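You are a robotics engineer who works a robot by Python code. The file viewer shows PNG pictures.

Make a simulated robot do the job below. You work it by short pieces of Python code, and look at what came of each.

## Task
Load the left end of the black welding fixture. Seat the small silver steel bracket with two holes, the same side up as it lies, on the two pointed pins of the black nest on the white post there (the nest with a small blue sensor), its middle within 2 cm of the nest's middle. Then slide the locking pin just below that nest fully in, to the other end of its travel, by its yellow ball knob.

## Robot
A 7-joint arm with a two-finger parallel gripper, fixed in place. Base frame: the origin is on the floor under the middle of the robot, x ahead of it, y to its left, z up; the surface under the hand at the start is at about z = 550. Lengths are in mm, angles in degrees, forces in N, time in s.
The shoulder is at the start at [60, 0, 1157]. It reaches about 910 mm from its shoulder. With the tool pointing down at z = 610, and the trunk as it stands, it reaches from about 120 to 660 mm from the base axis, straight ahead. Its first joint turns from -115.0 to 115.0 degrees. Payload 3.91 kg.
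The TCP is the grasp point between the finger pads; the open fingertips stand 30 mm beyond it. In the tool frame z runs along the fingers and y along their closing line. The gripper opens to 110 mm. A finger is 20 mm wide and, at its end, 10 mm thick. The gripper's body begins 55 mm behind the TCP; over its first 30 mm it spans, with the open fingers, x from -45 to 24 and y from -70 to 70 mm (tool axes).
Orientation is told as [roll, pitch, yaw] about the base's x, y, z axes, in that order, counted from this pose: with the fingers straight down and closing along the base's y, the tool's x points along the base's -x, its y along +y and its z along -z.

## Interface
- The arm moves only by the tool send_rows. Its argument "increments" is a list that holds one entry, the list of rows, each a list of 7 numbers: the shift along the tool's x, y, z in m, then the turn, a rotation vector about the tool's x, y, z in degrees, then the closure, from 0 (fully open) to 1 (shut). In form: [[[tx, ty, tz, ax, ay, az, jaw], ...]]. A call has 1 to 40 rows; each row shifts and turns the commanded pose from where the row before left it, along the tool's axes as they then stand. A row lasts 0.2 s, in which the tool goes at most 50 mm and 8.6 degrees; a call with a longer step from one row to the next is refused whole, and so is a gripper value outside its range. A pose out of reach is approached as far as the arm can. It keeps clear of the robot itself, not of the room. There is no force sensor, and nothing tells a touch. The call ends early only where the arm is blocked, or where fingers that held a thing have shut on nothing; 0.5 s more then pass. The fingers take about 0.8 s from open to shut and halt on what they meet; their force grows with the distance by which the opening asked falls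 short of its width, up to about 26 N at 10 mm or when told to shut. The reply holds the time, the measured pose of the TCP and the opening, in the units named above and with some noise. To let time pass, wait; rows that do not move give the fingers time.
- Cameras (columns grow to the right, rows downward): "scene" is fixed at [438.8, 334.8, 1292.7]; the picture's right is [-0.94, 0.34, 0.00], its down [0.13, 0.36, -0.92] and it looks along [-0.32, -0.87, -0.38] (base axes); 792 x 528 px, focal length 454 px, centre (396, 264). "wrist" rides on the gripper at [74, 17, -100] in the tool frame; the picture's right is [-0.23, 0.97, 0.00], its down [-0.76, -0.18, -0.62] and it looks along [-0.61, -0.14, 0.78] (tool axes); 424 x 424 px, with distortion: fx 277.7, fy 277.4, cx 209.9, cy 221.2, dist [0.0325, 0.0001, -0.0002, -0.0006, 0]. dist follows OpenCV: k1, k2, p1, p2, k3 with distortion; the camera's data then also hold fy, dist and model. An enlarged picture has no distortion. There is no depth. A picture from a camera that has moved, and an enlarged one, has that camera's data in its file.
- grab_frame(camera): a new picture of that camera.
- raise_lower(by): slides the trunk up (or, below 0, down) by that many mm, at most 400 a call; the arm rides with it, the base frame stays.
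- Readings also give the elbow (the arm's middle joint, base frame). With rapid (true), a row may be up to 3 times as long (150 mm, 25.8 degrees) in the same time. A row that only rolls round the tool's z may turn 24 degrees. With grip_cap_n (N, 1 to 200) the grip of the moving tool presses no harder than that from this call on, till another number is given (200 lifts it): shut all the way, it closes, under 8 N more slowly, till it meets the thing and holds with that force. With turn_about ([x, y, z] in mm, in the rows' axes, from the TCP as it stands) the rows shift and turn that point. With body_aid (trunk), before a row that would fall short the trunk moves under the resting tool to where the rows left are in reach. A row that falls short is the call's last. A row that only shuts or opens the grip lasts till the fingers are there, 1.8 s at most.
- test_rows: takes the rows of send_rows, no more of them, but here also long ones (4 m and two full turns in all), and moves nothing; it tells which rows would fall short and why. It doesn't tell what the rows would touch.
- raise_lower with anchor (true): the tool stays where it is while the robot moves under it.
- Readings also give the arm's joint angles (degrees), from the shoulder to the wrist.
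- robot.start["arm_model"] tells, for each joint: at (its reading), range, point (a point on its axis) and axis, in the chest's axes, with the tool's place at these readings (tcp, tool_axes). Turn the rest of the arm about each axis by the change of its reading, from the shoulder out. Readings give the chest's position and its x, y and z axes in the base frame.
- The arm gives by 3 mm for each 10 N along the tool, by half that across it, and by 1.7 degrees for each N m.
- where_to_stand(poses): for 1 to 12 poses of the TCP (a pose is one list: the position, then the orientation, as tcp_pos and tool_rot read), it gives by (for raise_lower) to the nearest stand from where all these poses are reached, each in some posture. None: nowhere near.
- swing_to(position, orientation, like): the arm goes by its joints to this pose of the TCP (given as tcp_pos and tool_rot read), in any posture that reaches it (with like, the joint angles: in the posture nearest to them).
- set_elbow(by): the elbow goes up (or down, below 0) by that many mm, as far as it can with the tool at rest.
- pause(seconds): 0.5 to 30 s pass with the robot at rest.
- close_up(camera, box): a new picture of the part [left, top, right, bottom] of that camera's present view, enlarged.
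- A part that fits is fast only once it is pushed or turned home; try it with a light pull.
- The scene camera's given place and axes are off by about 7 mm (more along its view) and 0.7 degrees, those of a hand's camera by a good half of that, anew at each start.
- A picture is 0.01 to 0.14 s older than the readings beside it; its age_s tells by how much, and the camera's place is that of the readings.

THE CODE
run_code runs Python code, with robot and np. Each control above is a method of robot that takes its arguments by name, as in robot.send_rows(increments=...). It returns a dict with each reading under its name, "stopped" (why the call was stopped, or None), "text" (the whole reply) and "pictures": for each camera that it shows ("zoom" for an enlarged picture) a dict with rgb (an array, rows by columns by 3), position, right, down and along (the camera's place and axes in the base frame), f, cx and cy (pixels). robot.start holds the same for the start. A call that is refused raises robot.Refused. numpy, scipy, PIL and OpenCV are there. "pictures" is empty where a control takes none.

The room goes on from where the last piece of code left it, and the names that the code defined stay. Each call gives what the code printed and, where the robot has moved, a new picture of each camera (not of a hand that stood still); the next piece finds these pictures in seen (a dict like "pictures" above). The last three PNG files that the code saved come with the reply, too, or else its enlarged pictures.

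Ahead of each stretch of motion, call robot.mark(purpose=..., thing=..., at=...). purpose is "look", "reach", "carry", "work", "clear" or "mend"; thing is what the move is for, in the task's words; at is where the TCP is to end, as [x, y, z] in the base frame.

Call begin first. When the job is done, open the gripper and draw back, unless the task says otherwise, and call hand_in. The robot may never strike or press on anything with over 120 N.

Request:
begin()

```text
The code runs in /workdir/runs/start0.
time_s: 0.0
tcp_pos: [-93.0, -508.4, 1264.0]
tool_rot: [0.1, 0.0, 0.0]
finger_gap: 110.1
joint angles: [96.3, 29.2, -17.4, 70.5, 8.5, 81.5, -112.9]
elbow: [25.1, -216.5, 1478.6]
trunk travel left (down, up): [-742.0, 248.0]
chest position: [-0.0, -0.1, 1156.9]
chest axes: [[1.0, 0.0001, 0.0], [-0.0001, 1.0, 0.0001], [0.0, -0.0001, 1.0]]
at 0 s; pictures: scene, wrist
```

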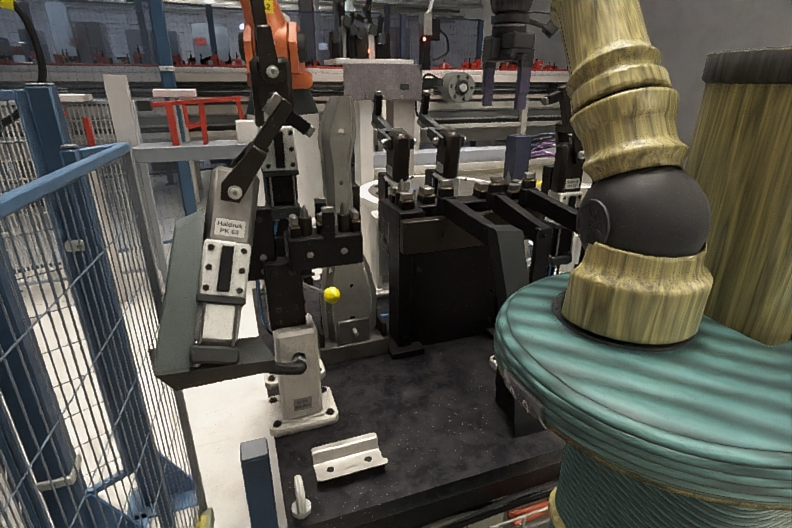

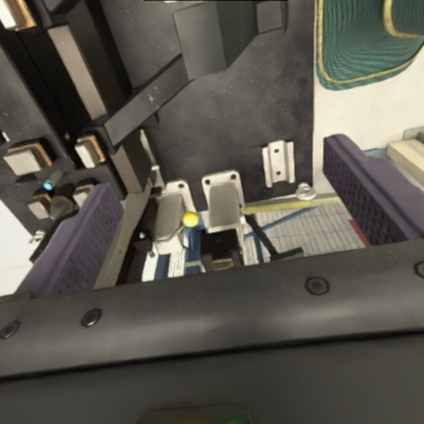

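```python
print(robot.start.keys())
print(robot.start['text'])
print(robot.start['arm_model'])
for k,p in robot.start['pictures'].items():
    print(k,{a:b for a,b in p.items() if a!='rgb'})
from PIL import Image
def zoom(cam,box,name=None):
    r=robot.close_up(camera=cam,box=box)
    p=r['pictures']['zoom']
    if name: Image.fromarray(p['rgb']).save(name)
    return p
z1=zoom('scene',[230,170,410,350],'z1.png')
z2=zoom('scene',[290,410,410,500],'z2.png')
z3=zoom('scene',[130,60,430,460],'z3.png')
print({a:b for a,b in z1.items() if a!='rgb'}, z1['rgb'].shape)
```

```text
dict_keys(['stopped', 'text', 'time_s', 'tcp_pos', 'tool_rot', 'finger_gap', 'joint angles', 'elbow', 'trunk travel left (down, up)', 'chest position', 'chest axes', 'pictures', 'arm_model'])
time_s: 0.0
tcp_pos: [-93.0, -508.4, 1264.0]
tool_rot: [0.1, 0.0, 0.0]
finger_gap: 110.1
joint angles: [96.3, 29.2, -17.4, 70.5, 8.5, 81.5, -112.9]
elbow: [25.1, -216.5, 1478.6]
trunk travel left (down, up): [-742.0, 248.0]
chest position: [-0.0, -0.1, 1156.9]
chest axes: [[1.0, 0.0001, 0.0], [-0.0001, 1.0, 0.0001], [0.0, -0.0001, 1.0]]
{'at': [96.29, 29.21, -17.44, 70.54, 8.5, 81.49, -112.88], 'range': [[-112.0, 112.0], [-18.0, 155.0], [-147.0, 147.0], [2.0, 147.0], [-164.0, 164.0], [-115.0, 115.0], [-172.0, 172.0]], 'point': [[59.9, 0.1, -99.8], [59.9, 0.1, 0.2], [53.7, -56.4, 101.9], [24.6, -218.2, 321.9], [-10.8, -316.2, 343.8], [-92.3, -509.2, 312.4], [-92.3, -509.2, 242.4]], 'axis': [[0.0, -0.0001, -1.0], [0.994, -0.1095, 0.0001], [-0.0535, -0.485, 0.8729], [0.9196, -0.3645, -0.1462], [-0.3847, -0.9111, -0.1481], [0.9213, -0.389, 0.0], [0.0001, 0.0, -1.0]], 'slides': [False, False, False, False, False, False, False], 'tcp': [-92.3, -509.2, 107.4], 'tool_axes': [[-1.0, 0.0002, -0.0001], [0.0002, 1.0, 0.0],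 [0.0001, 0.0, -1.0]]}
scene {'position': array([ 438.8,  334.8, 1292.7]), 'right': array([-0.9396,  0.3422,  0.    ]), 'down': array([ 0.1307,  0.3588, -0.9242]), 'along': array([-0.3163, -0.8684, -0.3819]), 'f': 454.5, 'cx': 396.0, 'cy': 264.0, 'age_s': 0.111}
wrist {'position': array([-166. , -492.1, 1364.8]), 'right': array([2.266e-01, 9.740e-01, 4.000e-04]), 'down': array([ 0.7613, -0.1774,  0.6236]), 'along': array([ 0.6076, -0.141 , -0.7817]), 'f': 277.7, 'cx': 209.9, 'cy': 221.2, 'fy': 277.4, 'dist': array([ 0.0325,  0.0001, -0.0002, -0.0006,  0.    ]), 'model': 'radial', 'age_s': 0.125}
{'position': array([ 438.8,  334.8, 1292.7]), 'right': array([-0.9396,  0.3422,  0.    ]), 'down': array([ 0.1307,  0.3588, -0.9242]), 'along': array([-0.3163, -0.8684, -0.3819]), 'f': 1333.2, 'cx': 618.9, 'cy': 275.7, 'age_s': 0.111} (528, 792, 3)
at 0 s; pictures: z1.png, z2.png, z3.png
```

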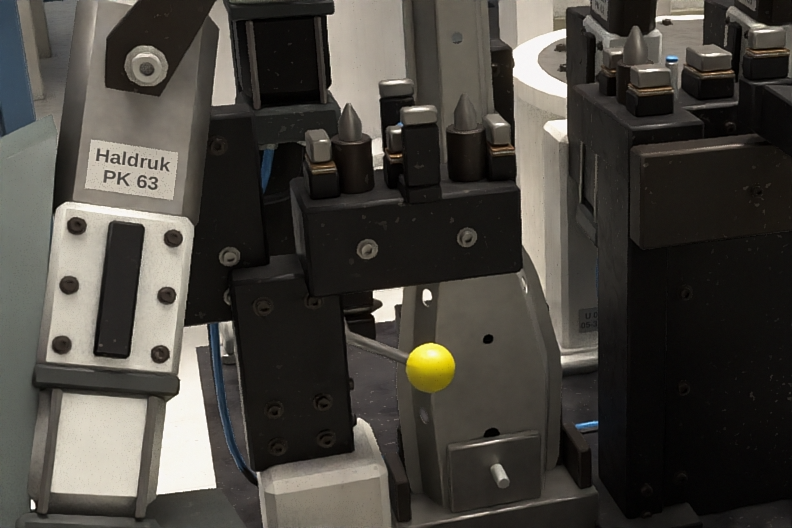

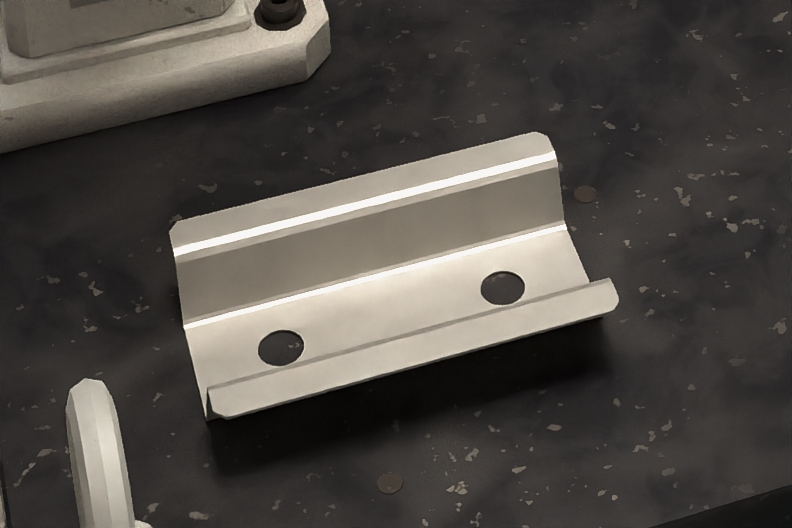

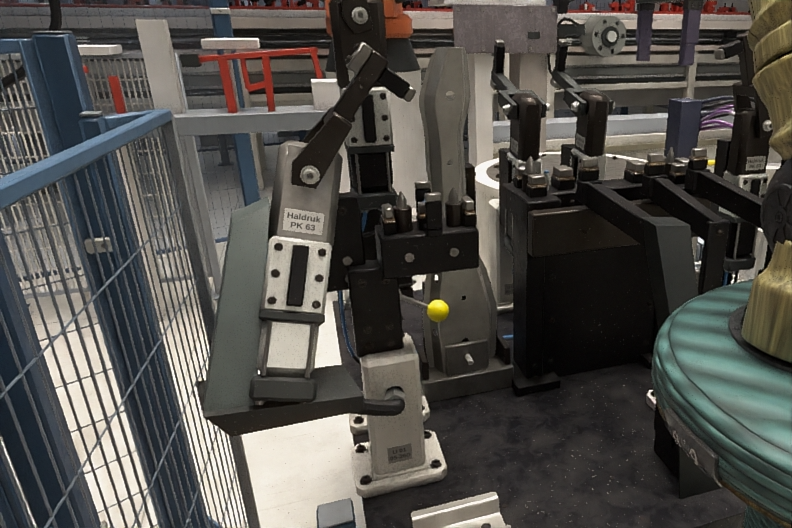

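```python
z4=zoom('scene',[280,185,380,251],'z4.png')
w1=zoom('wrist',[230,120,330,220],'w1.png')
w2=zoom('wrist',[130,155,270,295],'w2.png')
print({a:b for a,b in w1.items() if a!='rgb'}, w1['rgb'].shape)
```

```text
{'position': array([-166. , -492.1, 1364.8]), 'right': array([2.266e-01, 9.740e-01, 4.000e-04]), 'down': array([ 0.7613, -0.1774,  0.6236]), 'along': array([ 0.6076, -0.141 , -0.7817]), 'f': 1181.3, 'cx': -84.7, 'cy': 428.8, 'age_s': 0.125} (424, 424, 3)
at 0 s; pictures: z4.png, w1.png, w2.png
```

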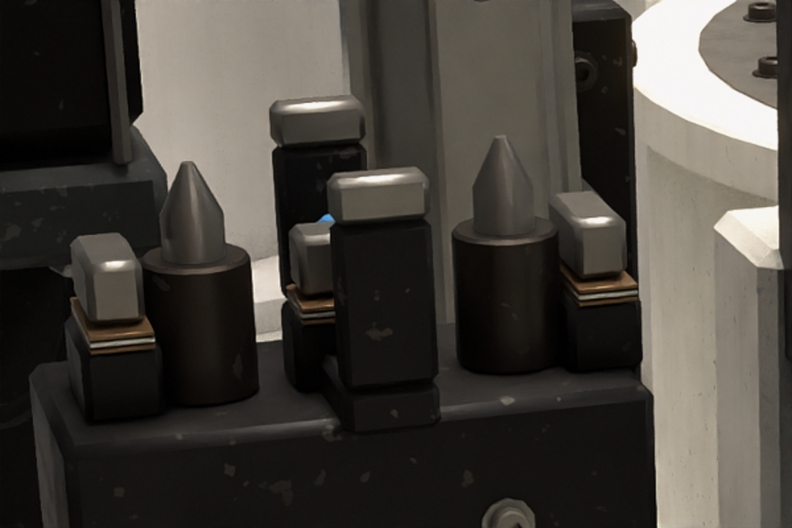

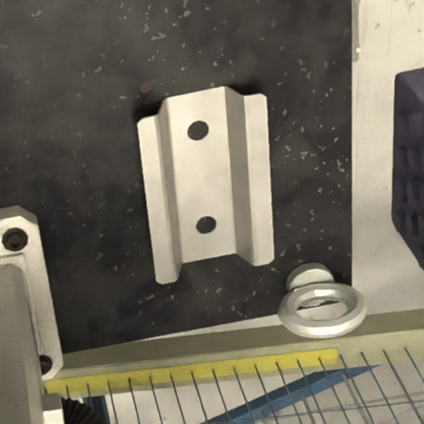

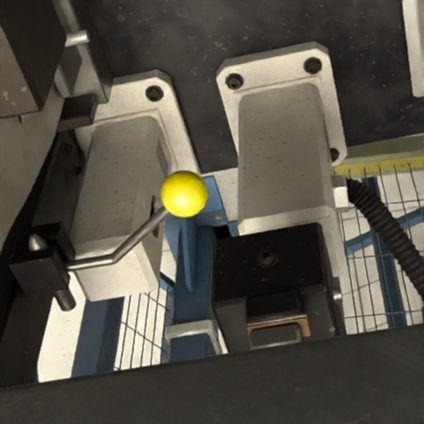

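```python
import cv2
def ray(p,u,v):
    if 'dist' in p:
        K=np.array([[p['f'],0,p['cx']],[0,p['fy'],p['cy']],[0,0,1]])
        x,y=cv2.undistortPoints(np.array([[[u,v]]],float),K,np.array(p['dist']))[0,0]
    else:
        x=(u-p['cx'])/p['f'];y=(v-p['cy'])/p['f']
    d=np.array(p['right'])*x+np.array(p['down'])*y+np.array(p['along'])
    return np.array(p['position'],float),d/np.linalg.norm(d)
def tri(*obs):
    A=np.zeros((3,3));b=np.zeros(3);R=[]
    for p,u,v in obs:
        o,d=ray(p,u,v);M=np.eye(3)-np.outer(d,d);A+=M;b+=M@o;R.append((o,M))
    X=np.linalg.solve(A,b)
    return X.round(1),[round(float(np.linalg.norm(M@(X-o))),1) for o,M in R]
def onz(p,u,v,z):
    o,d=ray(p,u,v);return o+d*(z-o[2])/d[2]
def proj(p,X):
    d=np.array(X,float)-p['position'];z=d@p['along'];x=d@p['right']/z;y=d@p['down']/z
    if 'dist' in p:
        k1,k2,p1,p2,k3=p['dist'];r2=x*x+y*y;s=1+k1*r2+k2*r2*r2
        x,y=x*s+2*p1*x*y+p2*(r2+2*x*x),y*s+p1*(r2+2*y*y)+2*p2*x*y
    return np.array([p['cx']+p['f']*x,p['cy']+p.get('fy',p['f'])*y])
print('hole -x',tri((z2,502.5,288),(w1,198,130)))
print('hole +x',tri((z2,281,347.5),(w1,206,224)))
print('knob',tri((z1,430,367),(w2,184,193)))
print('flange corners', tri((z2,170,225),(w1,157,283)),tri((z2,545,132),(w1,137,120)),tri((z2,618,310),(w1,266,95)),tri((z2,220,417),(w1,273,263)))
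w3=zoom('wrist',[115,195,205,285],'w3.png')
w4=zoom('wrist',[100,130,200,230],'w4.png')
z5=zoom('scene',[280,255,400,355],'z5.png')
```

```text
hole -x (array([ 244. , -372.4,  544. ]), [0.1, 0.1])
hole +x (array([ 324.6, -372.9,  544. ]), [0.4, 0.4])
knob (array([ 248.8, -638.1,  807.2]), [0.1, 0.1])
flange corners (array([ 353.8, -417.8,  568.2]), [0.3, 0.3]) (array([ 213.9, -417.3,  567.7]), [0.8, 0.8]) (array([ 215.9, -326.9,  568.1]), [0.5, 0.5]) (array([ 354.3, -328.2,  569.6]), [0.6, 0.6])
at 0 s; pictures: w3.png, w4.png, z5.png
```

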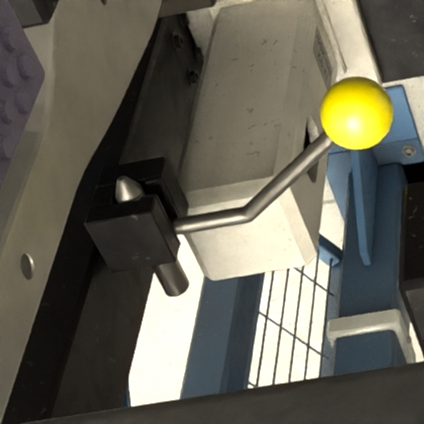

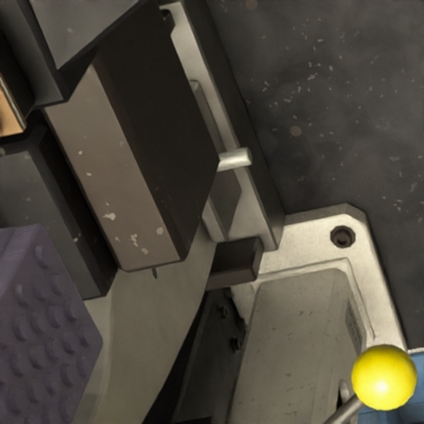

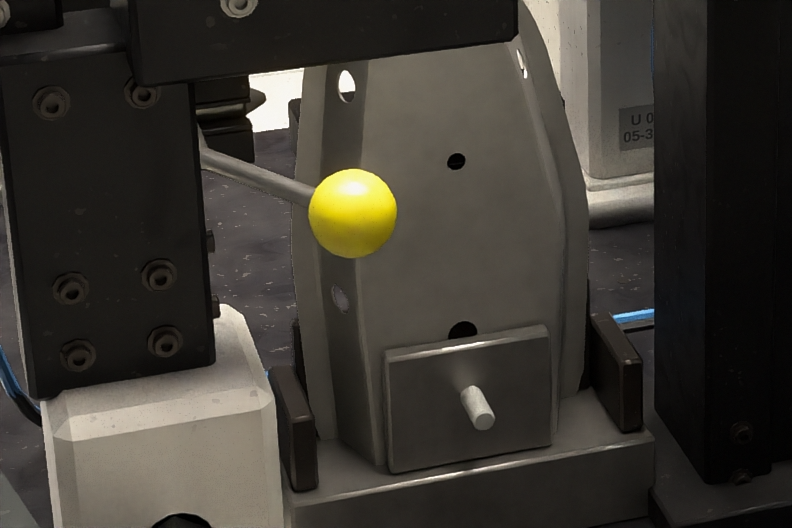

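```python
print('lock pin tip',tri((z5,265,98),(w3,124,178)))
print('rod bend',tri((z5,203,155),(w3,248,214)))
for z in [920,940,960,980,1000,1020]:
    a=onz(z4,188,162,z);b=onz(z4,501,136,z);print(z,a.round(1),b.round(1),np.linalg.norm(a-b).round(1))
print('rest -x',tri((z4,600,222),(w2,300,328)))
print('nest block corners -x', tri((z1,522,270),(w2,322,222)), tri((z1,519,187),(w2,328,286)))
s0=robot.start['pictures']['scene'];w0=robot.start['pictures']['wrist']
Image.fromarray(s0['rgb']).resize((1584,1056),Image.LANCZOS).save('s0.png')
Image.fromarray(w0['rgb']).resize((1272,1272),Image.LANCZOS).save('w0.png')
z6=zoom('scene',[190,60,400,260],'z6.png')
```

```text
lock pin tip (array([ 262.5, -777.2,  809. ]), [0.5, 0.5])
rod bend (array([ 303.3, -717.5,  810.1]), [0.6, 0.6])
920 [  236.2 -1064.5   920. ] [  110.4 -1061.4   920. ] 125.9
940 [ 247.1 -989.4  940. ] [ 128.  -986.5  940. ] 119.1
960 [ 258.  -914.3  960. ] [ 145.6 -911.6  960. ] 112.4
980 [ 268.8 -839.2  980. ] [ 163.3 -836.7  980. ] 105.6
1000 [ 279.7 -764.1 1000. ] [ 180.9 -761.7 1000. ] 98.9
1020 [ 290.6 -689.1 1020. ] [ 198.5 -686.8 1020. ] 92.1
rest -x (array([ 203.1, -543.8, 1028.6]), [5.5, 5.5])
nest block corners -x (array([ 201.1, -521.7,  931.2]), [0.3, 0.3]) (array([ 200.8, -522.8,  993.2]), [0.2, 0.2])
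at 0 s; pictures: s0.png, w0.png, z6.png
```

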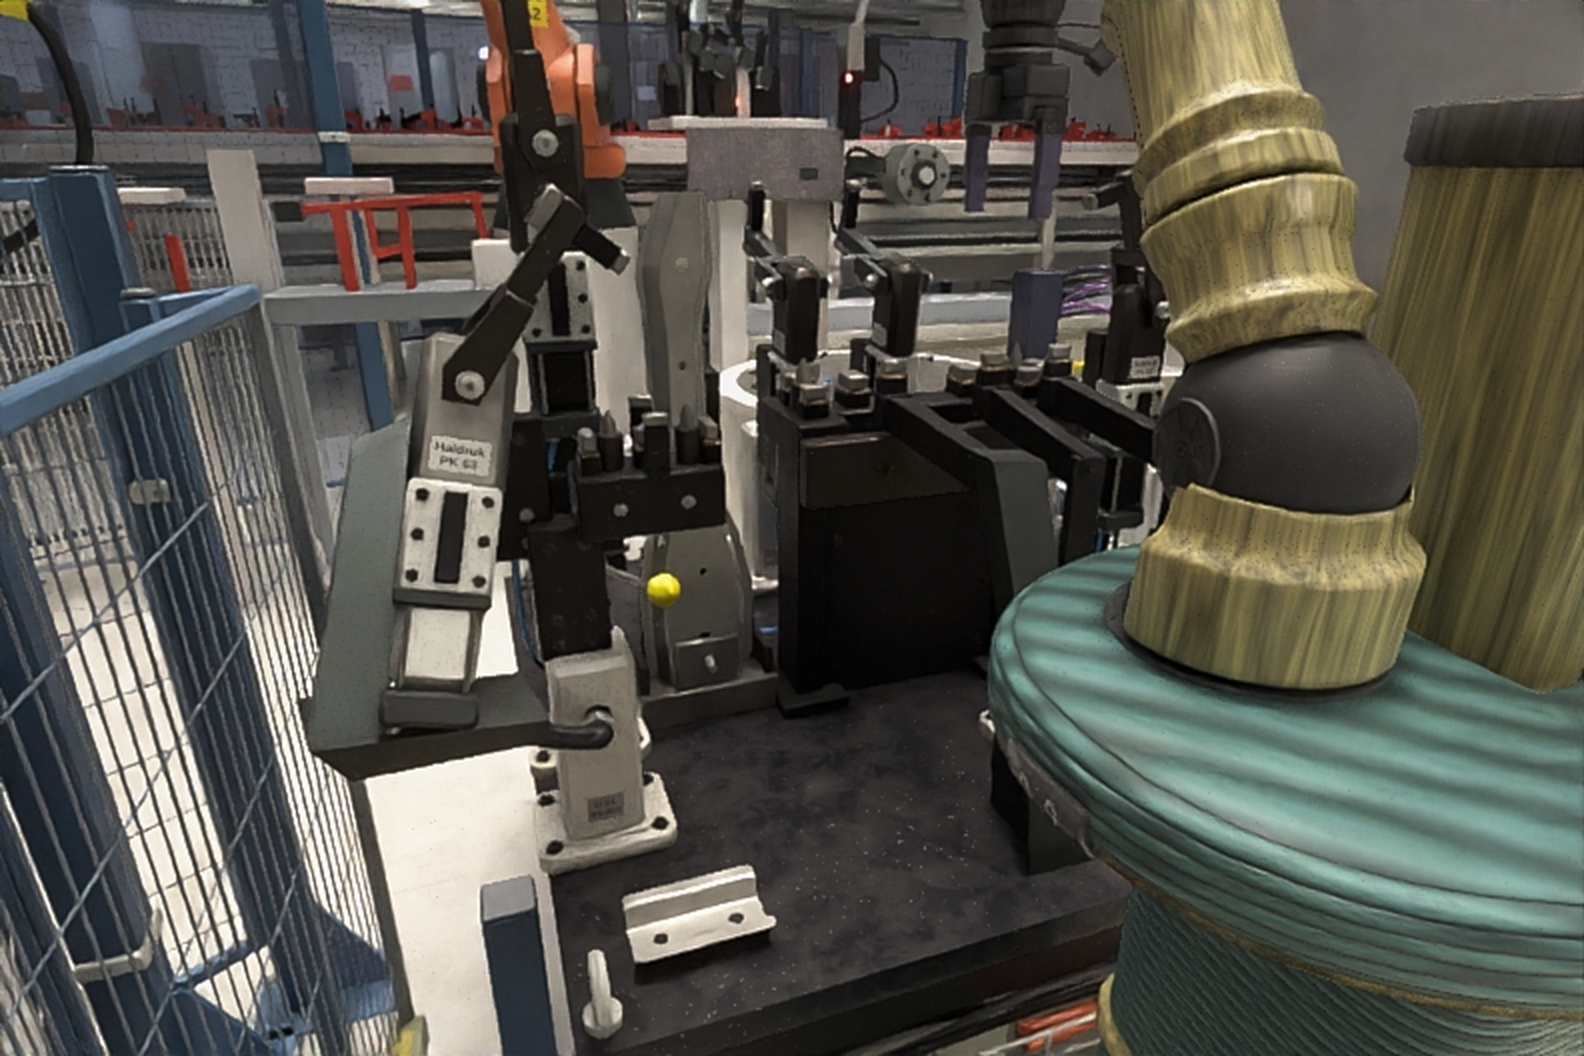

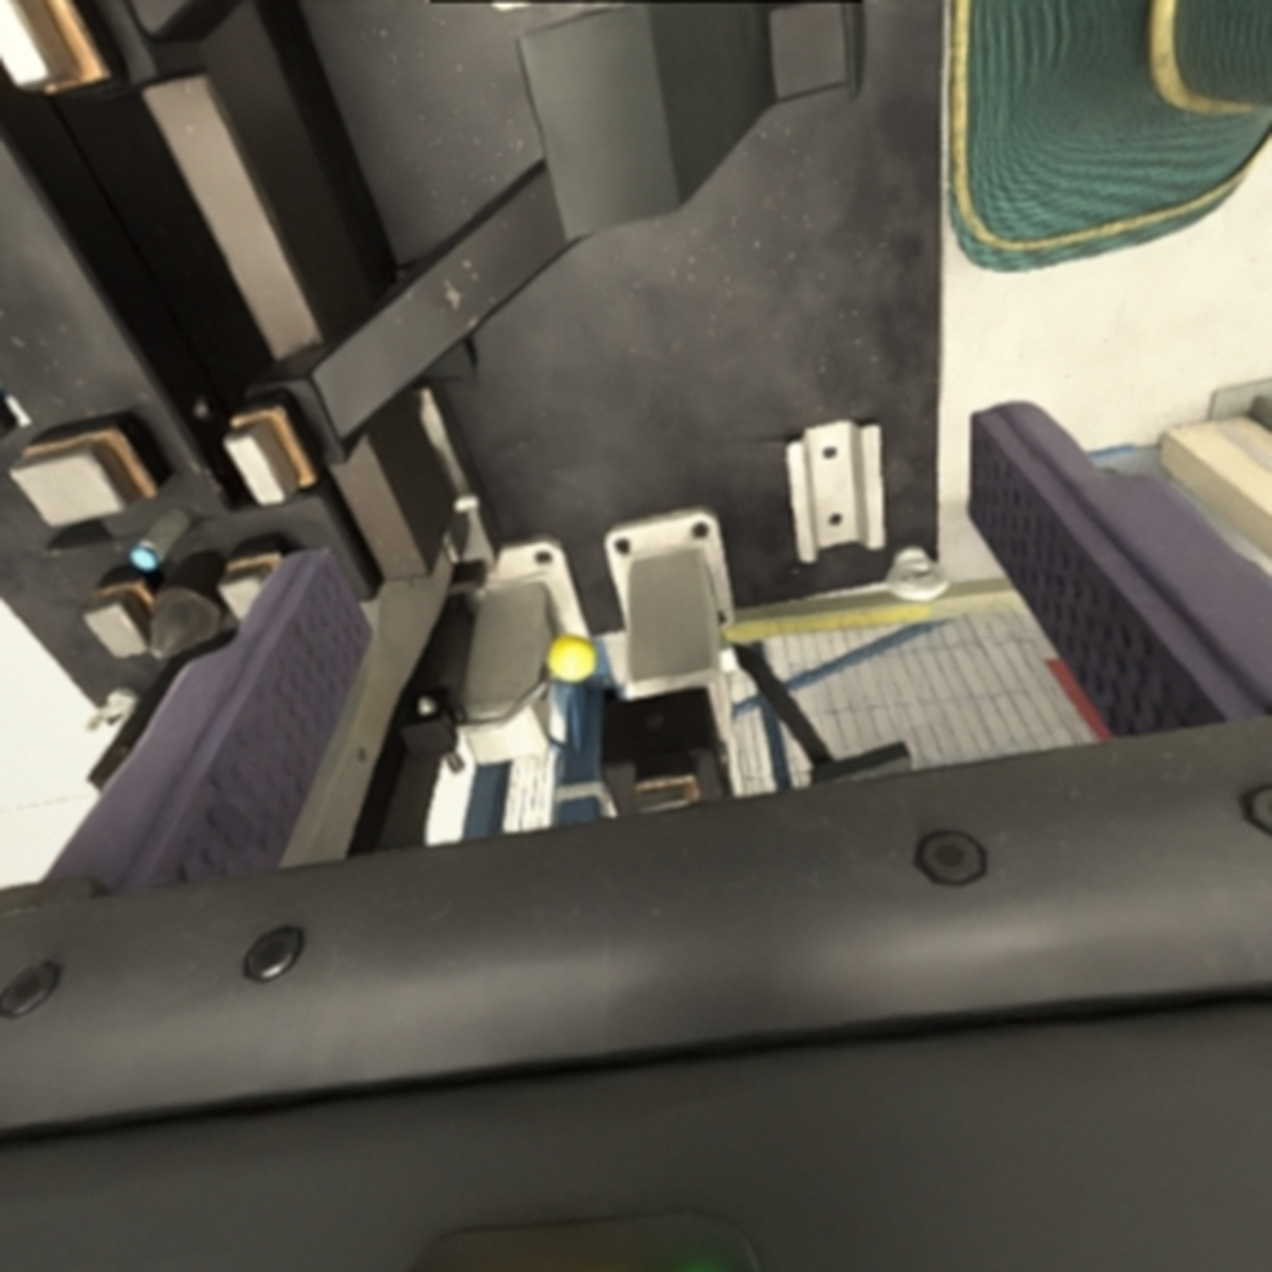

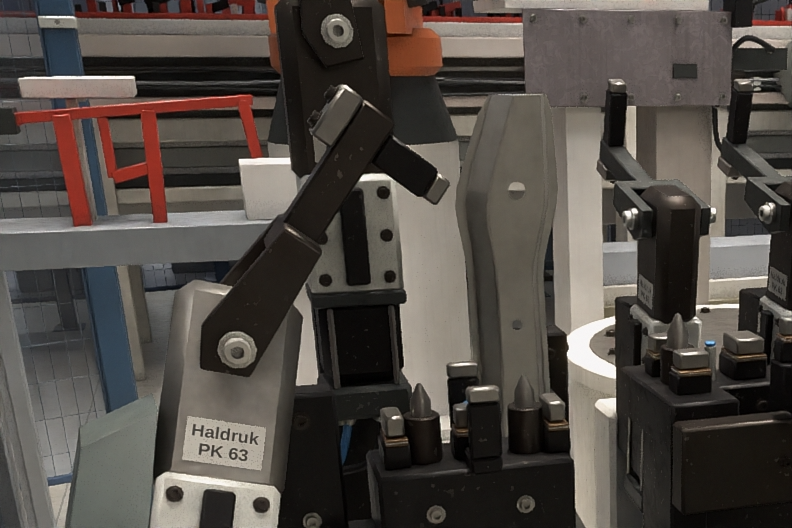

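```python
def ony(p,u,v,y):
    o,d=ray(p,u,v);return (o+d*(y-o[1])/d[1]).round(1)
def onx(p,u,v,x):
    o,d=ray(p,u,v);return (o+d*(x-o[0])/d[0]).round(1)
def T(a,b): return tri((s0,a[0]/2,a[1]/2),(w0,b[0]/3,b[1]/3))
print('blue',T((827,381),(145,555)))
print('pin',T((805,357),(158,657)))
print('post top',T((995,460),(680,205)),T((975,452),(565,237)))
print('plate',T((803,445),(385,580)),T((806,505),(440,545)))
print('white base bolts',T((660,822),(700,528)))
print('eye',T((597,952),(920,585)))
print('table edge',onz(w0,940/3,300/3,546),onz(w0,940/3,550/3,546))
for n,(u,v) in dict(pad=(449,182),pad2=(436,204),top=(345,85),elb=(392,120),piv=(236,350),body=(302,312),pin1=(418,384),pin2=(524,375)).items():
    print(n,ony(z6,u,v,-553),ony(z6,u,v,-520))
for n,(u,v) in dict(tip1=(188,162),tip2=(501,136),sh1=(194,260),sh2=(505,232),base1=(208,392),base2=(508,362),cyl1l=(161,220),cyl1r=(223,217),r1=(103,248),r2=(590,205)).items():
    print(n,ony(z4,u,v,-553))
print('tall rests',ony(z4,378,176,-518),ony(z4,316,103,-588))
print('blue post',[ony(s0,508/2,885/2,y) for y in (-100,-200,-300)])
print('pillar top',ony(z6,520,95,-777))
print('pillar hole',ony(z5,346,85,-777),ony(z5,340,298,-777),ony(z5,300,98,-777))
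zg=zoom('scene',[450,0,610,130],'zg.png')
```

```text
blue (array([ -11.8, -768.3, 1012.5]), [0.8, 0.8])
pin (array([  22.2, -764.7, 1048.9]), [2.4, 2.4])
post top (array([ -96.7, -486.3,  979.7]), [1.6, 1.6]) (array([ -97.4, -534.2,  975.3]), [4.2, 4.2])
plate (array([  55.2, -686.8,  956.6]), [3.7, 3.7]) (array([  66.1, -667. ,  890.2]), [12.6, 12.6])
white base bolts (array([ 290.7, -520.1,  565.5]), [1.7, 1.7])
eye (array([ 389.2, -304. ,  615.7]), [6.7, 6.7])
table edge [ 115.95499021 -262.32002045  546.        ] [ 389.98727739 -261.2049035   546.        ]
pad [ 277.8 -553.  1200.8] [ 283.8 -520.  1204.2]
pad2 [ 288.1 -553.  1186. ] [ 293.7 -520.  1189.9]
top [ 343.9 -553.  1266.3] [ 347.4 -520.  1267.3]
elb [ 314.4 -553.  1243.4] [ 319.1 -520.  1245.2]
piv [ 436.4 -553.  1091.9] [ 436.5 -520.  1099.4]
body [ 388.7 -553.  1115.5] [ 390.6 -520.  1122.1]
pin1 [ 311.1 -553.  1055.7] [ 315.8 -520.  1064.5]
pin2 [ 229.5 -553.  1055.3] [ 237.3 -520.  1064.1]
tip1 [ 310.3 -553.  1056.2]
tip2 [ 230.  -553.  1055.7]
sh1 [ 310.7 -553.  1030.8]
sh2 [ 230.1 -553.  1030.1]
base1 [ 309.9 -553.   995.5]
base2 [ 230.9 -553.   994.7]
cyl1l [ 318.1 -553.  1042. ]
cyl1r [ 302.6 -553.  1041.3]
r1 [ 333.1 -553.  1036.2]
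r2 [ 207.  -553.  1035.2]
tall rests [ 269.5 -518.  1057.8] [ 270.8 -588.  1059.6]
blue post [array([ 453.7, -100. ,  904.6]), array([ 457.1, -200. ,  815.3]), array([ 460.6, -300. ,  726. ])]
pillar top [ 168.8 -777.  1249.8]
pillar hole [ 220.7 -777.   809.6] [ 230.7 -777.   689.1] [ 244.5 -777.   805.9]
at 0 s; pictures: zg.png
```

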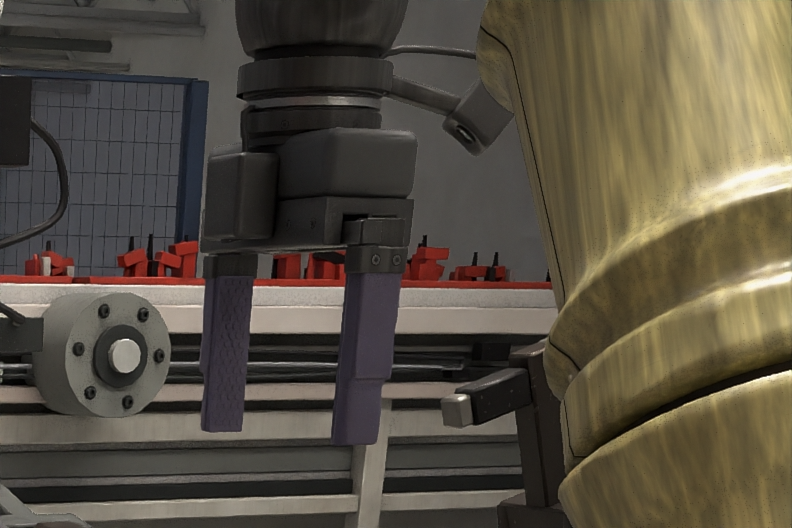

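```python
for X in [(-93,-508.4+60,1234),(-93,-508.4-60,1234),(-166,-492.1,1364.8),(-93,-508.4,1319),(-93,-508.4,1349),(-93,-508.4,1400)]:
    print(X,proj(zg,X).round(1))
print(ony(zg,237,75,-508),ony(zg,393,70,-508),ony(zg,234,5,-508),ony(zg,406,5,-508),ony(zg,512,115,-492),ony(zg,478,156,-492))
from scipy.spatial.transform import Rotation as Rot
from scipy.optimize import least_squares
am=robot.start['arm_model']
R0=np.diag([-1.,1,-1])
def rpy2R(r): return Rot.from_euler('xyz',r,degrees=True).as_matrix()@R0
def R2rpy(R): return Rot.from_matrix(R@R0.T).as_euler('xyz',degrees=True)
def fk(q,chest=(0,0,1157)):
    R=np.eye(3);t=np.zeros(3);pts=[]
    for i in range(7):
        p=np.array(am['point'][i]);a=np.array(am['axis'][i])
        pts.append(R@p+t+chest)
        Ri=Rot.from_rotvec(a*np.radians(q[i]-am['at'][i])).as_matrix()
        t=t+R@(p-Ri@p);R=R@Ri
    return R@np.array(am['tcp'])+t+chest,R@np.array(am['tool_axes']).T,np.array(pts)
print(fk(robot.start['joint angles']))
print(rpy2R([0,-30,0]))
import inspect
print([m for m in dir(robot) if not m.startswith('_')])
for poses in ([[284,-372,590,0,-30,0],[270,-553,1080,0,-30,0]],[[249,-638,807,0,-60,-45]],[[284,-372,590,0,-25,0],[270,-553,1080,0,-25,0],[249,-638,807,0,-45,0]]):
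    print(robot.where_to_stand(poses=poses)['text'])
```

```text
(-93, -448.4, 1234) [342.9 444.1]
(-93, -568.4, 1234) [212.7 429.8]
(-166, -492.1, 1364.8) [449.  146.2]
(-93, -508.4, 1319) [289.5 250.5]
(-93, -508.4, 1349) [295.2 181.6]
(-93, -508.4, 1400) [305.3  60.2]
[ -57.1 -508.  1392.5] [-141.3 -508.  1397.6] [ -53.  -508.  1420.5] [-144.9 -508.  1424.7] [-200.  -492.  1379.1] [-183.2 -492.  1361. ]
(array([ -92.12370753, -509.36012959, 1264.67541702]), array([[-9.99999763e-01, -6.85869921e-04,  2.33124425e-04],
       [-6.86031111e-04,  9.99999545e-01, -6.92026483e-04],
       [-2.32649678e-04, -6.92206242e-04, -9.99999738e-01]]), array([[ 5.99000000e+01,  1.00000000e-01,  1.05720000e+03],
       [ 5.98999983e+01,  1.00000000e-01,  1.15720000e+03],
       [ 5.36920813e+01, -5.63812729e+01,  1.25890992e+03],
       [ 2.45921590e+01, -2.18147537e+02,  1.47893474e+03],
       [-1.07566610e+01, -3.16147812e+02,  1.50091602e+03],
       [-9.21509980e+01, -5.09218248e+02,  1.46967537e+03],
       [-9.21416793e+01, -5.09266694e+02,  1.39967538e+03]]))
[[-0.8660254  0.         0.5      ]
 [ 0.         1.         0.       ]
 [-0.5        0.        -0.8660254]]
['Refused', 'start']
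by: 0.0
by: -100.0
by: -100.0
at 0 s; pictures: scene, wrist
```

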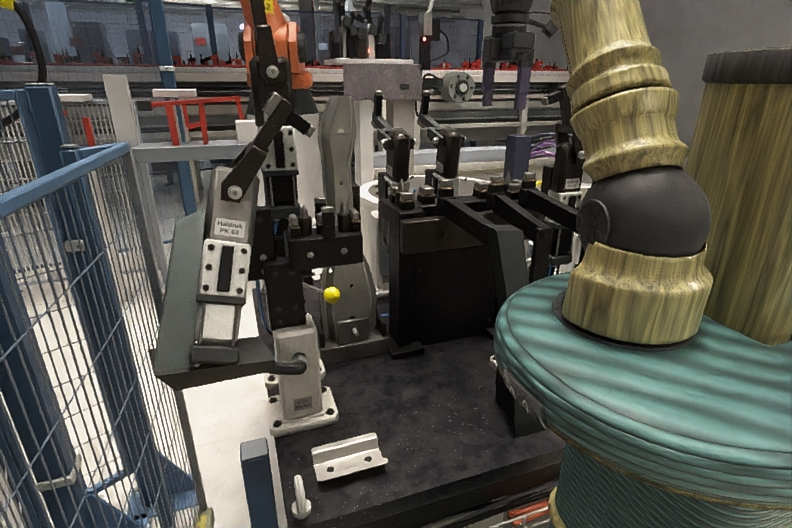

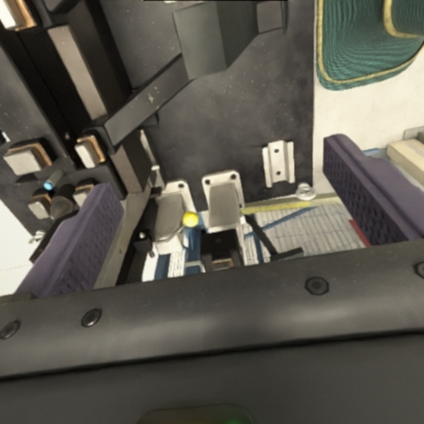

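```python
from scipy.interpolate import CubicSpline, PchipInterpolator
from scipy.spatial.transform import Slerp
cmd=dict(p=np.array([-92.5,-509.0,1264.3]),R=rpy2R([0,0,0]))
def plan(wps,v=36,w=6,start=None,nmin=2,ease=True):
    st=start or cmd
    P=[st['p']]+[np.array(a[:3],float) for a in wps]
    Rs=[st['R']]+[rpy2R(a[3:6]) for a in wps]
    s=[0]
    for i in range(1,len(P)):
        ang=np.degrees(Rot.from_matrix(Rs[i-1].T@Rs[i]).magnitude())
        s.append(s[-1]+max(np.linalg.norm(P[i]-P[i-1])/v,ang/w,1e-3))
    s=np.array(s)
    sp=PchipInterpolator(s,np.array(P));sl=Slerp(s,Rot.from_matrix(Rs))
    n=max(nmin,int(np.ceil(s[-1]))+(2 if ease else 0))
    wt=np.array([min(1,(i+1)/3,(n-i)/3) if ease else 1 for i in range(n)],float)
    ss=np.minimum(np.cumsum(wt)/wt.sum()*s[-1],s[-1])
    return [(sp(x),sl(x).as_matrix()) for x in ss]
def torows(poses,jaw,start=None):
    st=start or cmd
    p,R=st['p'],st['R'];rows=[]
    J=np.broadcast_to(jaw,(len(poses),))
    for (p2,R2),j in zip(poses,J):
        rows.append([float(x) for x in list(R.T@(p2-p)/1000)+list(Rot.from_matrix(R.T@R2).as_rotvec(degrees=True))+[j]])
        p,R=p2,R2
    return rows
log=[]
def go(poses,jaw,**kw):
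    r=robot.send_rows(increments=[torows(poses,jaw)],**kw)
    cmd['p'],cmd['R']=poses[-1][0].copy(),poses[-1][1].copy()
    print(r['text']);print('stopped',r['stopped'],'cmd',cmd['p'].round(1),R2rpy(cmd['R']).round(1))
    log.append((cmd['p'].copy(),cmd['R'].copy(),r))
    return r
Rm=rpy2R(robot.start['tool_rot']);pm=np.array(robot.start['tcp_pos'])
camT={k:Rm.T@w0[k] for k in ('right','down','along')};camT['position']=Rm.T@(w0['position']-pm)
print(camT)
def camat(p,R,like=None):
    c=dict(like or w0)
    for k in ('right','down','along'): c[k]=R@camT[k]
    c['position']=np.array(p)+R@camT['position'];return c
V1=[150,-470,1150,0,-15,0]
c=camat(V1[:3],rpy2R(V1[3:]))
for X in [(310,-553,1056),(230,-553,1056),(270,-510,1056),(270,-596,1056),(249,-638,807),(284,-372,550)]: print(X,proj(c,X).round())
ps=plan([V1,[205,-390,900,0,-27,0],[245,-372,660,0,-35,0]])
print(len(ps));print(robot.test_rows(increments=[torows(ps,0)])['text'])
ps=plan([V1,[205,-390,900,0,-27,0],[279,-372,584,0,-35,0]])
print(len(ps));print(robot.test_rows(increments=[torows(ps,0)]))
```

```text
{'right': array([-0.2266    ,  0.97399921,  0.00129995]), 'down': array([-0.7613    , -0.17631134, -0.62390867]), 'along': array([-0.6076    , -0.14236411,  0.78145272]), 'position': array([  73.        ,   16.47590427, -100.77139762])}
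(310, -553, 1056) [166. 245.]
(230, -553, 1056) [136. 201.]
(270, -510, 1056) [193. 218.]
(270, -596, 1056) [114. 232.]
(249, -638, 807) [105.  96.]
(284, -372, 550) [255.  13.]
24
every row is in reach
27
{'stopped': None, 'text': 'every row is in reach', 'every row is in reach': '', 'pictures': {}}
at 0 s; pictures: scene, wrist
```

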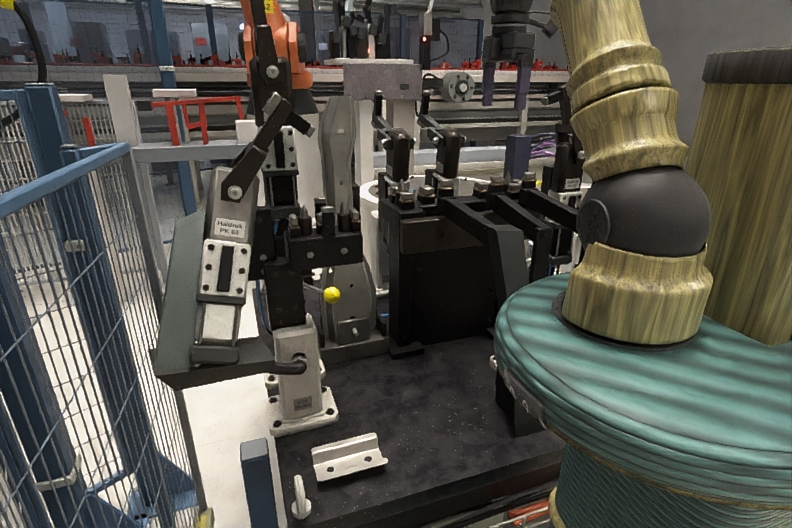

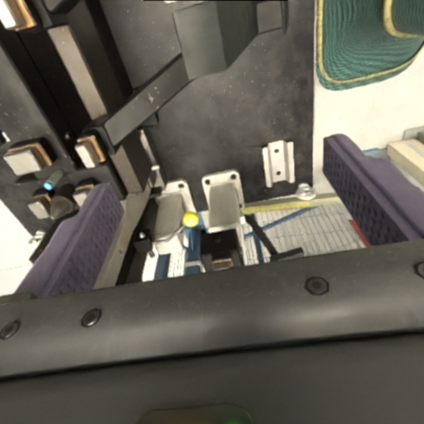

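```python
robot.mark(purpose='reach',thing='small silver steel bracket',at=[279,-372,585])
V1=[135,-482,1155,0,-17,0]
r=go(plan([[30,-497,1225,0,-8,0],V1]),0)
wA=robot.grab_frame(camera='wrist')['pictures']['wrist']
a1=zoom('wrist',[100,140,240,280],'a1.png')
a2=zoom('wrist',[20,30,200,210],'a2.png')
ag=zoom('scene',[330,60,530,220],'ag.png')
```

```text
time_s: 2.5
tcp_pos: [136.5, -481.6, 1154.9]
tool_rot: [0.0, -17.1, -0.2]
finger_gap: 110.1
joint angles: [82.6, 25.7, -7.6, 97.7, 24.0, 58.8, -102.2]
elbow: [82.1, -199.1, 1490.1]
joints allow a turn about the tool's z of: [310.0, -90.0]
trunk travel left (down, up): [-742.0, 248.0]
chest position: [-0.0, 0.0, 1156.9]
chest axes: [[1.0, 0.0001, -0.0001], [-0.0001, 1.0, -0.0001], [0.0001, 0.0001, 1.0]]
stopped None cmd [ 135. -482. 1155.] [  0. -17.   0.]
at 2 s; pictures: scene, wrist, a1.png, a2.png, ag.png
```

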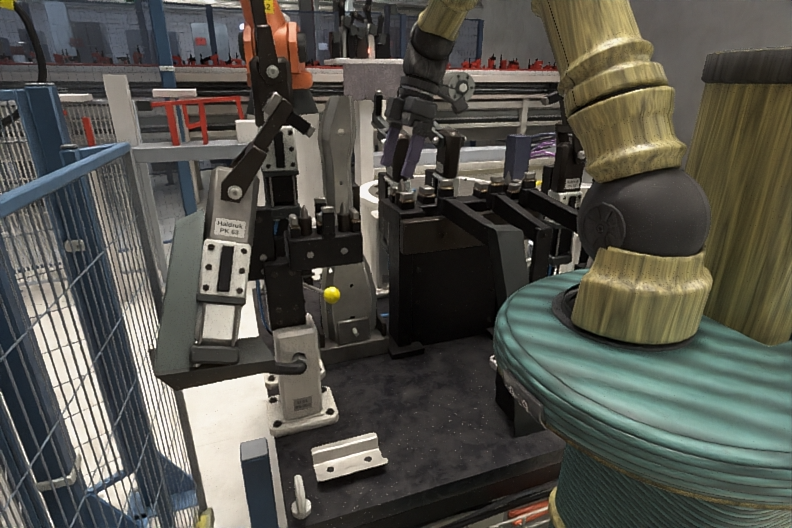

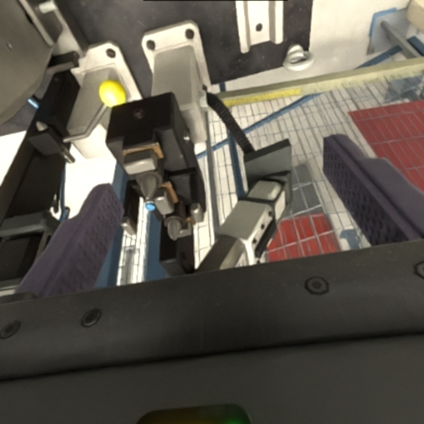

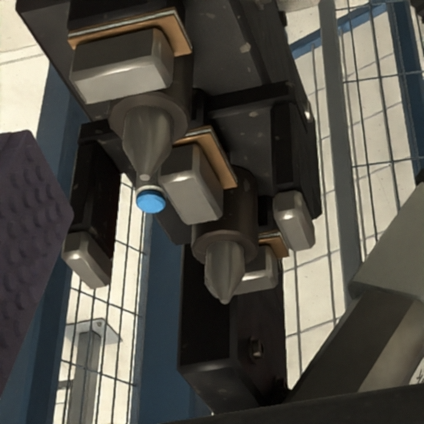

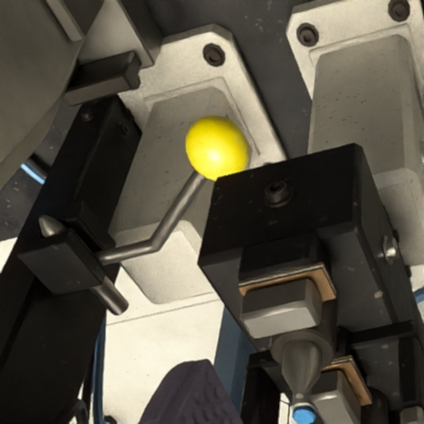

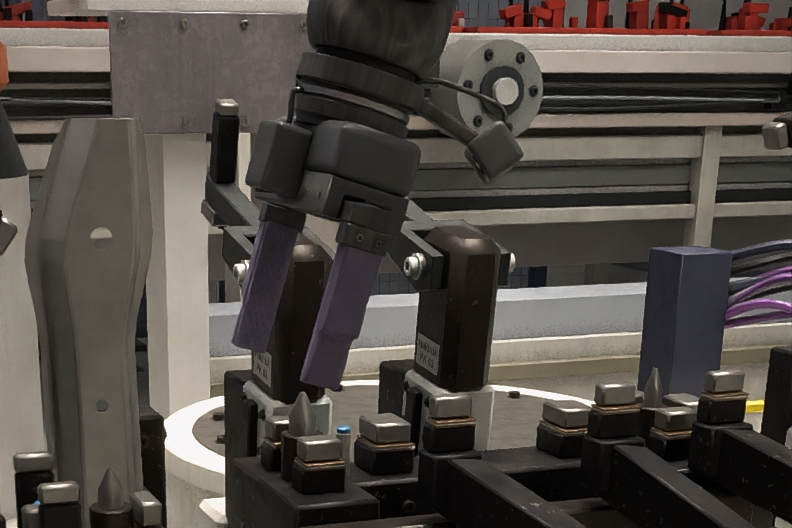

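```python
def big(p,name,k=2.5):
    im=Image.fromarray(p['rgb']);im.resize((int(im.width*k),int(im.height*k)),Image.LANCZOS).save(name)
big(a1,'a1b.png')
print('pin -x',tri((z4,501,136),(a1,146,178)))
print('pin +x',tri((z4,188,162),(a1,225,301)))
print('rest +y',tri((z4,378,175),(a1,297,232)))
print('rest -y',tri((z4,316,102),(a1,84,270)))
print('blue',tri((z4,335,219),(a1,151,203)))
print('knob',tri((z1,430,367),(w2,184,193),(a2,217,148)),tri((w2,184,193),(a2,217,148)))
print('lock tip',tri((z5,265,98),(w3,124,178),(a2,43,217)),tri((w3,124,178),(a2,43,217)))
print('lock tail',tri((w3,177,290),(a2,121,309)))
print('hole',tri((z2,281,347.5),(w1,206,224),(wA,259,27)),tri((w1,206,224),(wA,259,27)))
for uv in [(62,253),(80,250),(107,283),(92,289),(281,215),(302,211),(315,245),(298,251)]: print(uv,onz(a1,*uv,1056).round(1))
```

```text
pin -x (array([ 228.6, -557.6, 1054.1]), [0.5, 0.5])
pin +x (array([ 309.1, -558.3, 1054. ]), [0.9, 0.9])
rest +y (array([ 268.8, -518.4, 1057. ]), [1.0, 1.0])
rest -y (array([ 268.4, -598.3, 1056.4]), [1.0, 1.0])
blue (array([ 269.5, -574.5, 1030.7]), [1.2, 1.2])
knob (array([ 248.1, -638.7,  806.8]), [0.6, 1.0, 1.4]) (array([ 242.8, -635.9,  814.9]), [0.3, 0.3])
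lock tip (array([ 262. , -778.2,  808.8]), [0.7, 1.2, 1.3]) (array([ 257.1, -773.6,  816.5]), [0.1, 0.1])
lock tail (array([ 347.7, -776.1,  815. ]), [1.0, 1.0])
hole (array([ 324. , -373.2,  543.4]), [0.9, 0.7, 1.3]) (array([ 318. , -374.5,  554.4]), [0.3, 0.3])
(62, 253) [ 255.3 -600.  1056. ]
(80, 250) [ 255.5 -593.3 1056. ]
(107, 283) [ 278.1 -593.7 1056. ]
(92, 289) [ 280.1 -600.7 1056. ]
(281, 215) [ 257.4 -520.8 1056. ]
(302, 211) [ 257.4 -513.5 1056. ]
(315, 245) [ 278.3 -514.  1056. ]
(298, 251) [ 280.  -520.7 1056. ]
at 2 s; pictures: a1b.png
```

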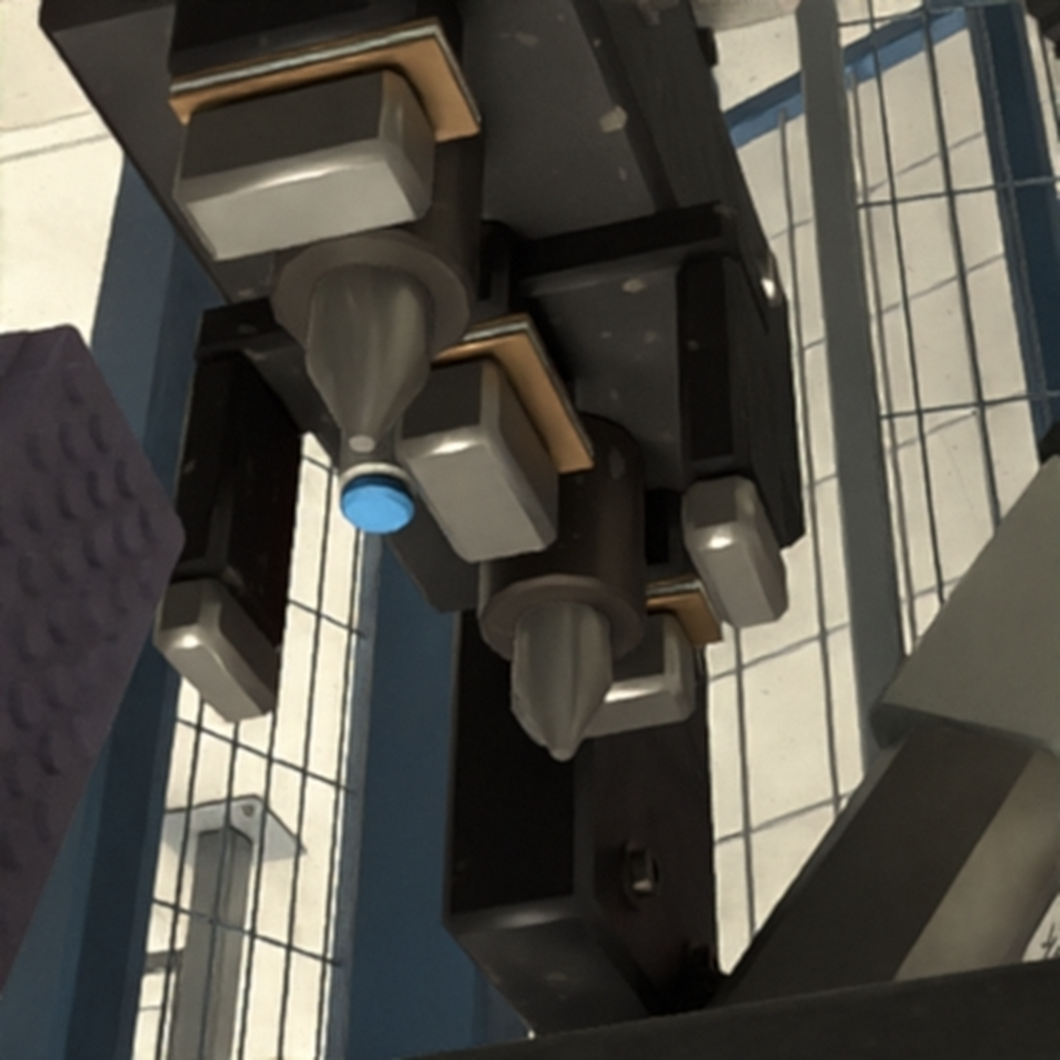

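```python
robot.mark(purpose='reach',thing='small silver steel bracket',at=[244,-373,590])
ps=plan([[178,-405,950,0,-22,0],[218,-373,655,0,-25,0]])
print(robot.test_rows(increments=[torows(ps,0)])['text'])
r=go(ps,0)
wB=robot.grab_frame(camera='wrist')['pictures']['wrist']
b1=zoom('wrist',[115,70,325,280],'b1.png')
big(wB,'wB.png')
bg=zoom('scene',[290,350,470,490],'bg.png')
```

```text
every row is in reach
time_s: 6.4
tcp_pos: [218.2, -374.3, 653.4]
tool_rot: [0.0, -24.7, 0.0]
finger_gap: 110.1
joint angles: [106.4, 92.1, 30.0, 104.1, 34.7, -11.1, -139.4]
elbow: [-32.3, -378.3, 1107.1]
joints allow a turn about the tool's z of: [340.0, -190.0]
trunk travel left (down, up): [-742.0, 248.0]
chest position: [0.6, -0.4, 1154.0]
chest axes: [[1.0, 0.0001, -0.0001], [-0.0001, 1.0, 0.0001], [0.0001, -0.0001, 1.0]]
stopped None cmd [ 218. -373.  655.] [  0. -25.   0.]
at 6 s; pictures: scene, wrist, b1.png, wB.png, bg.png
```

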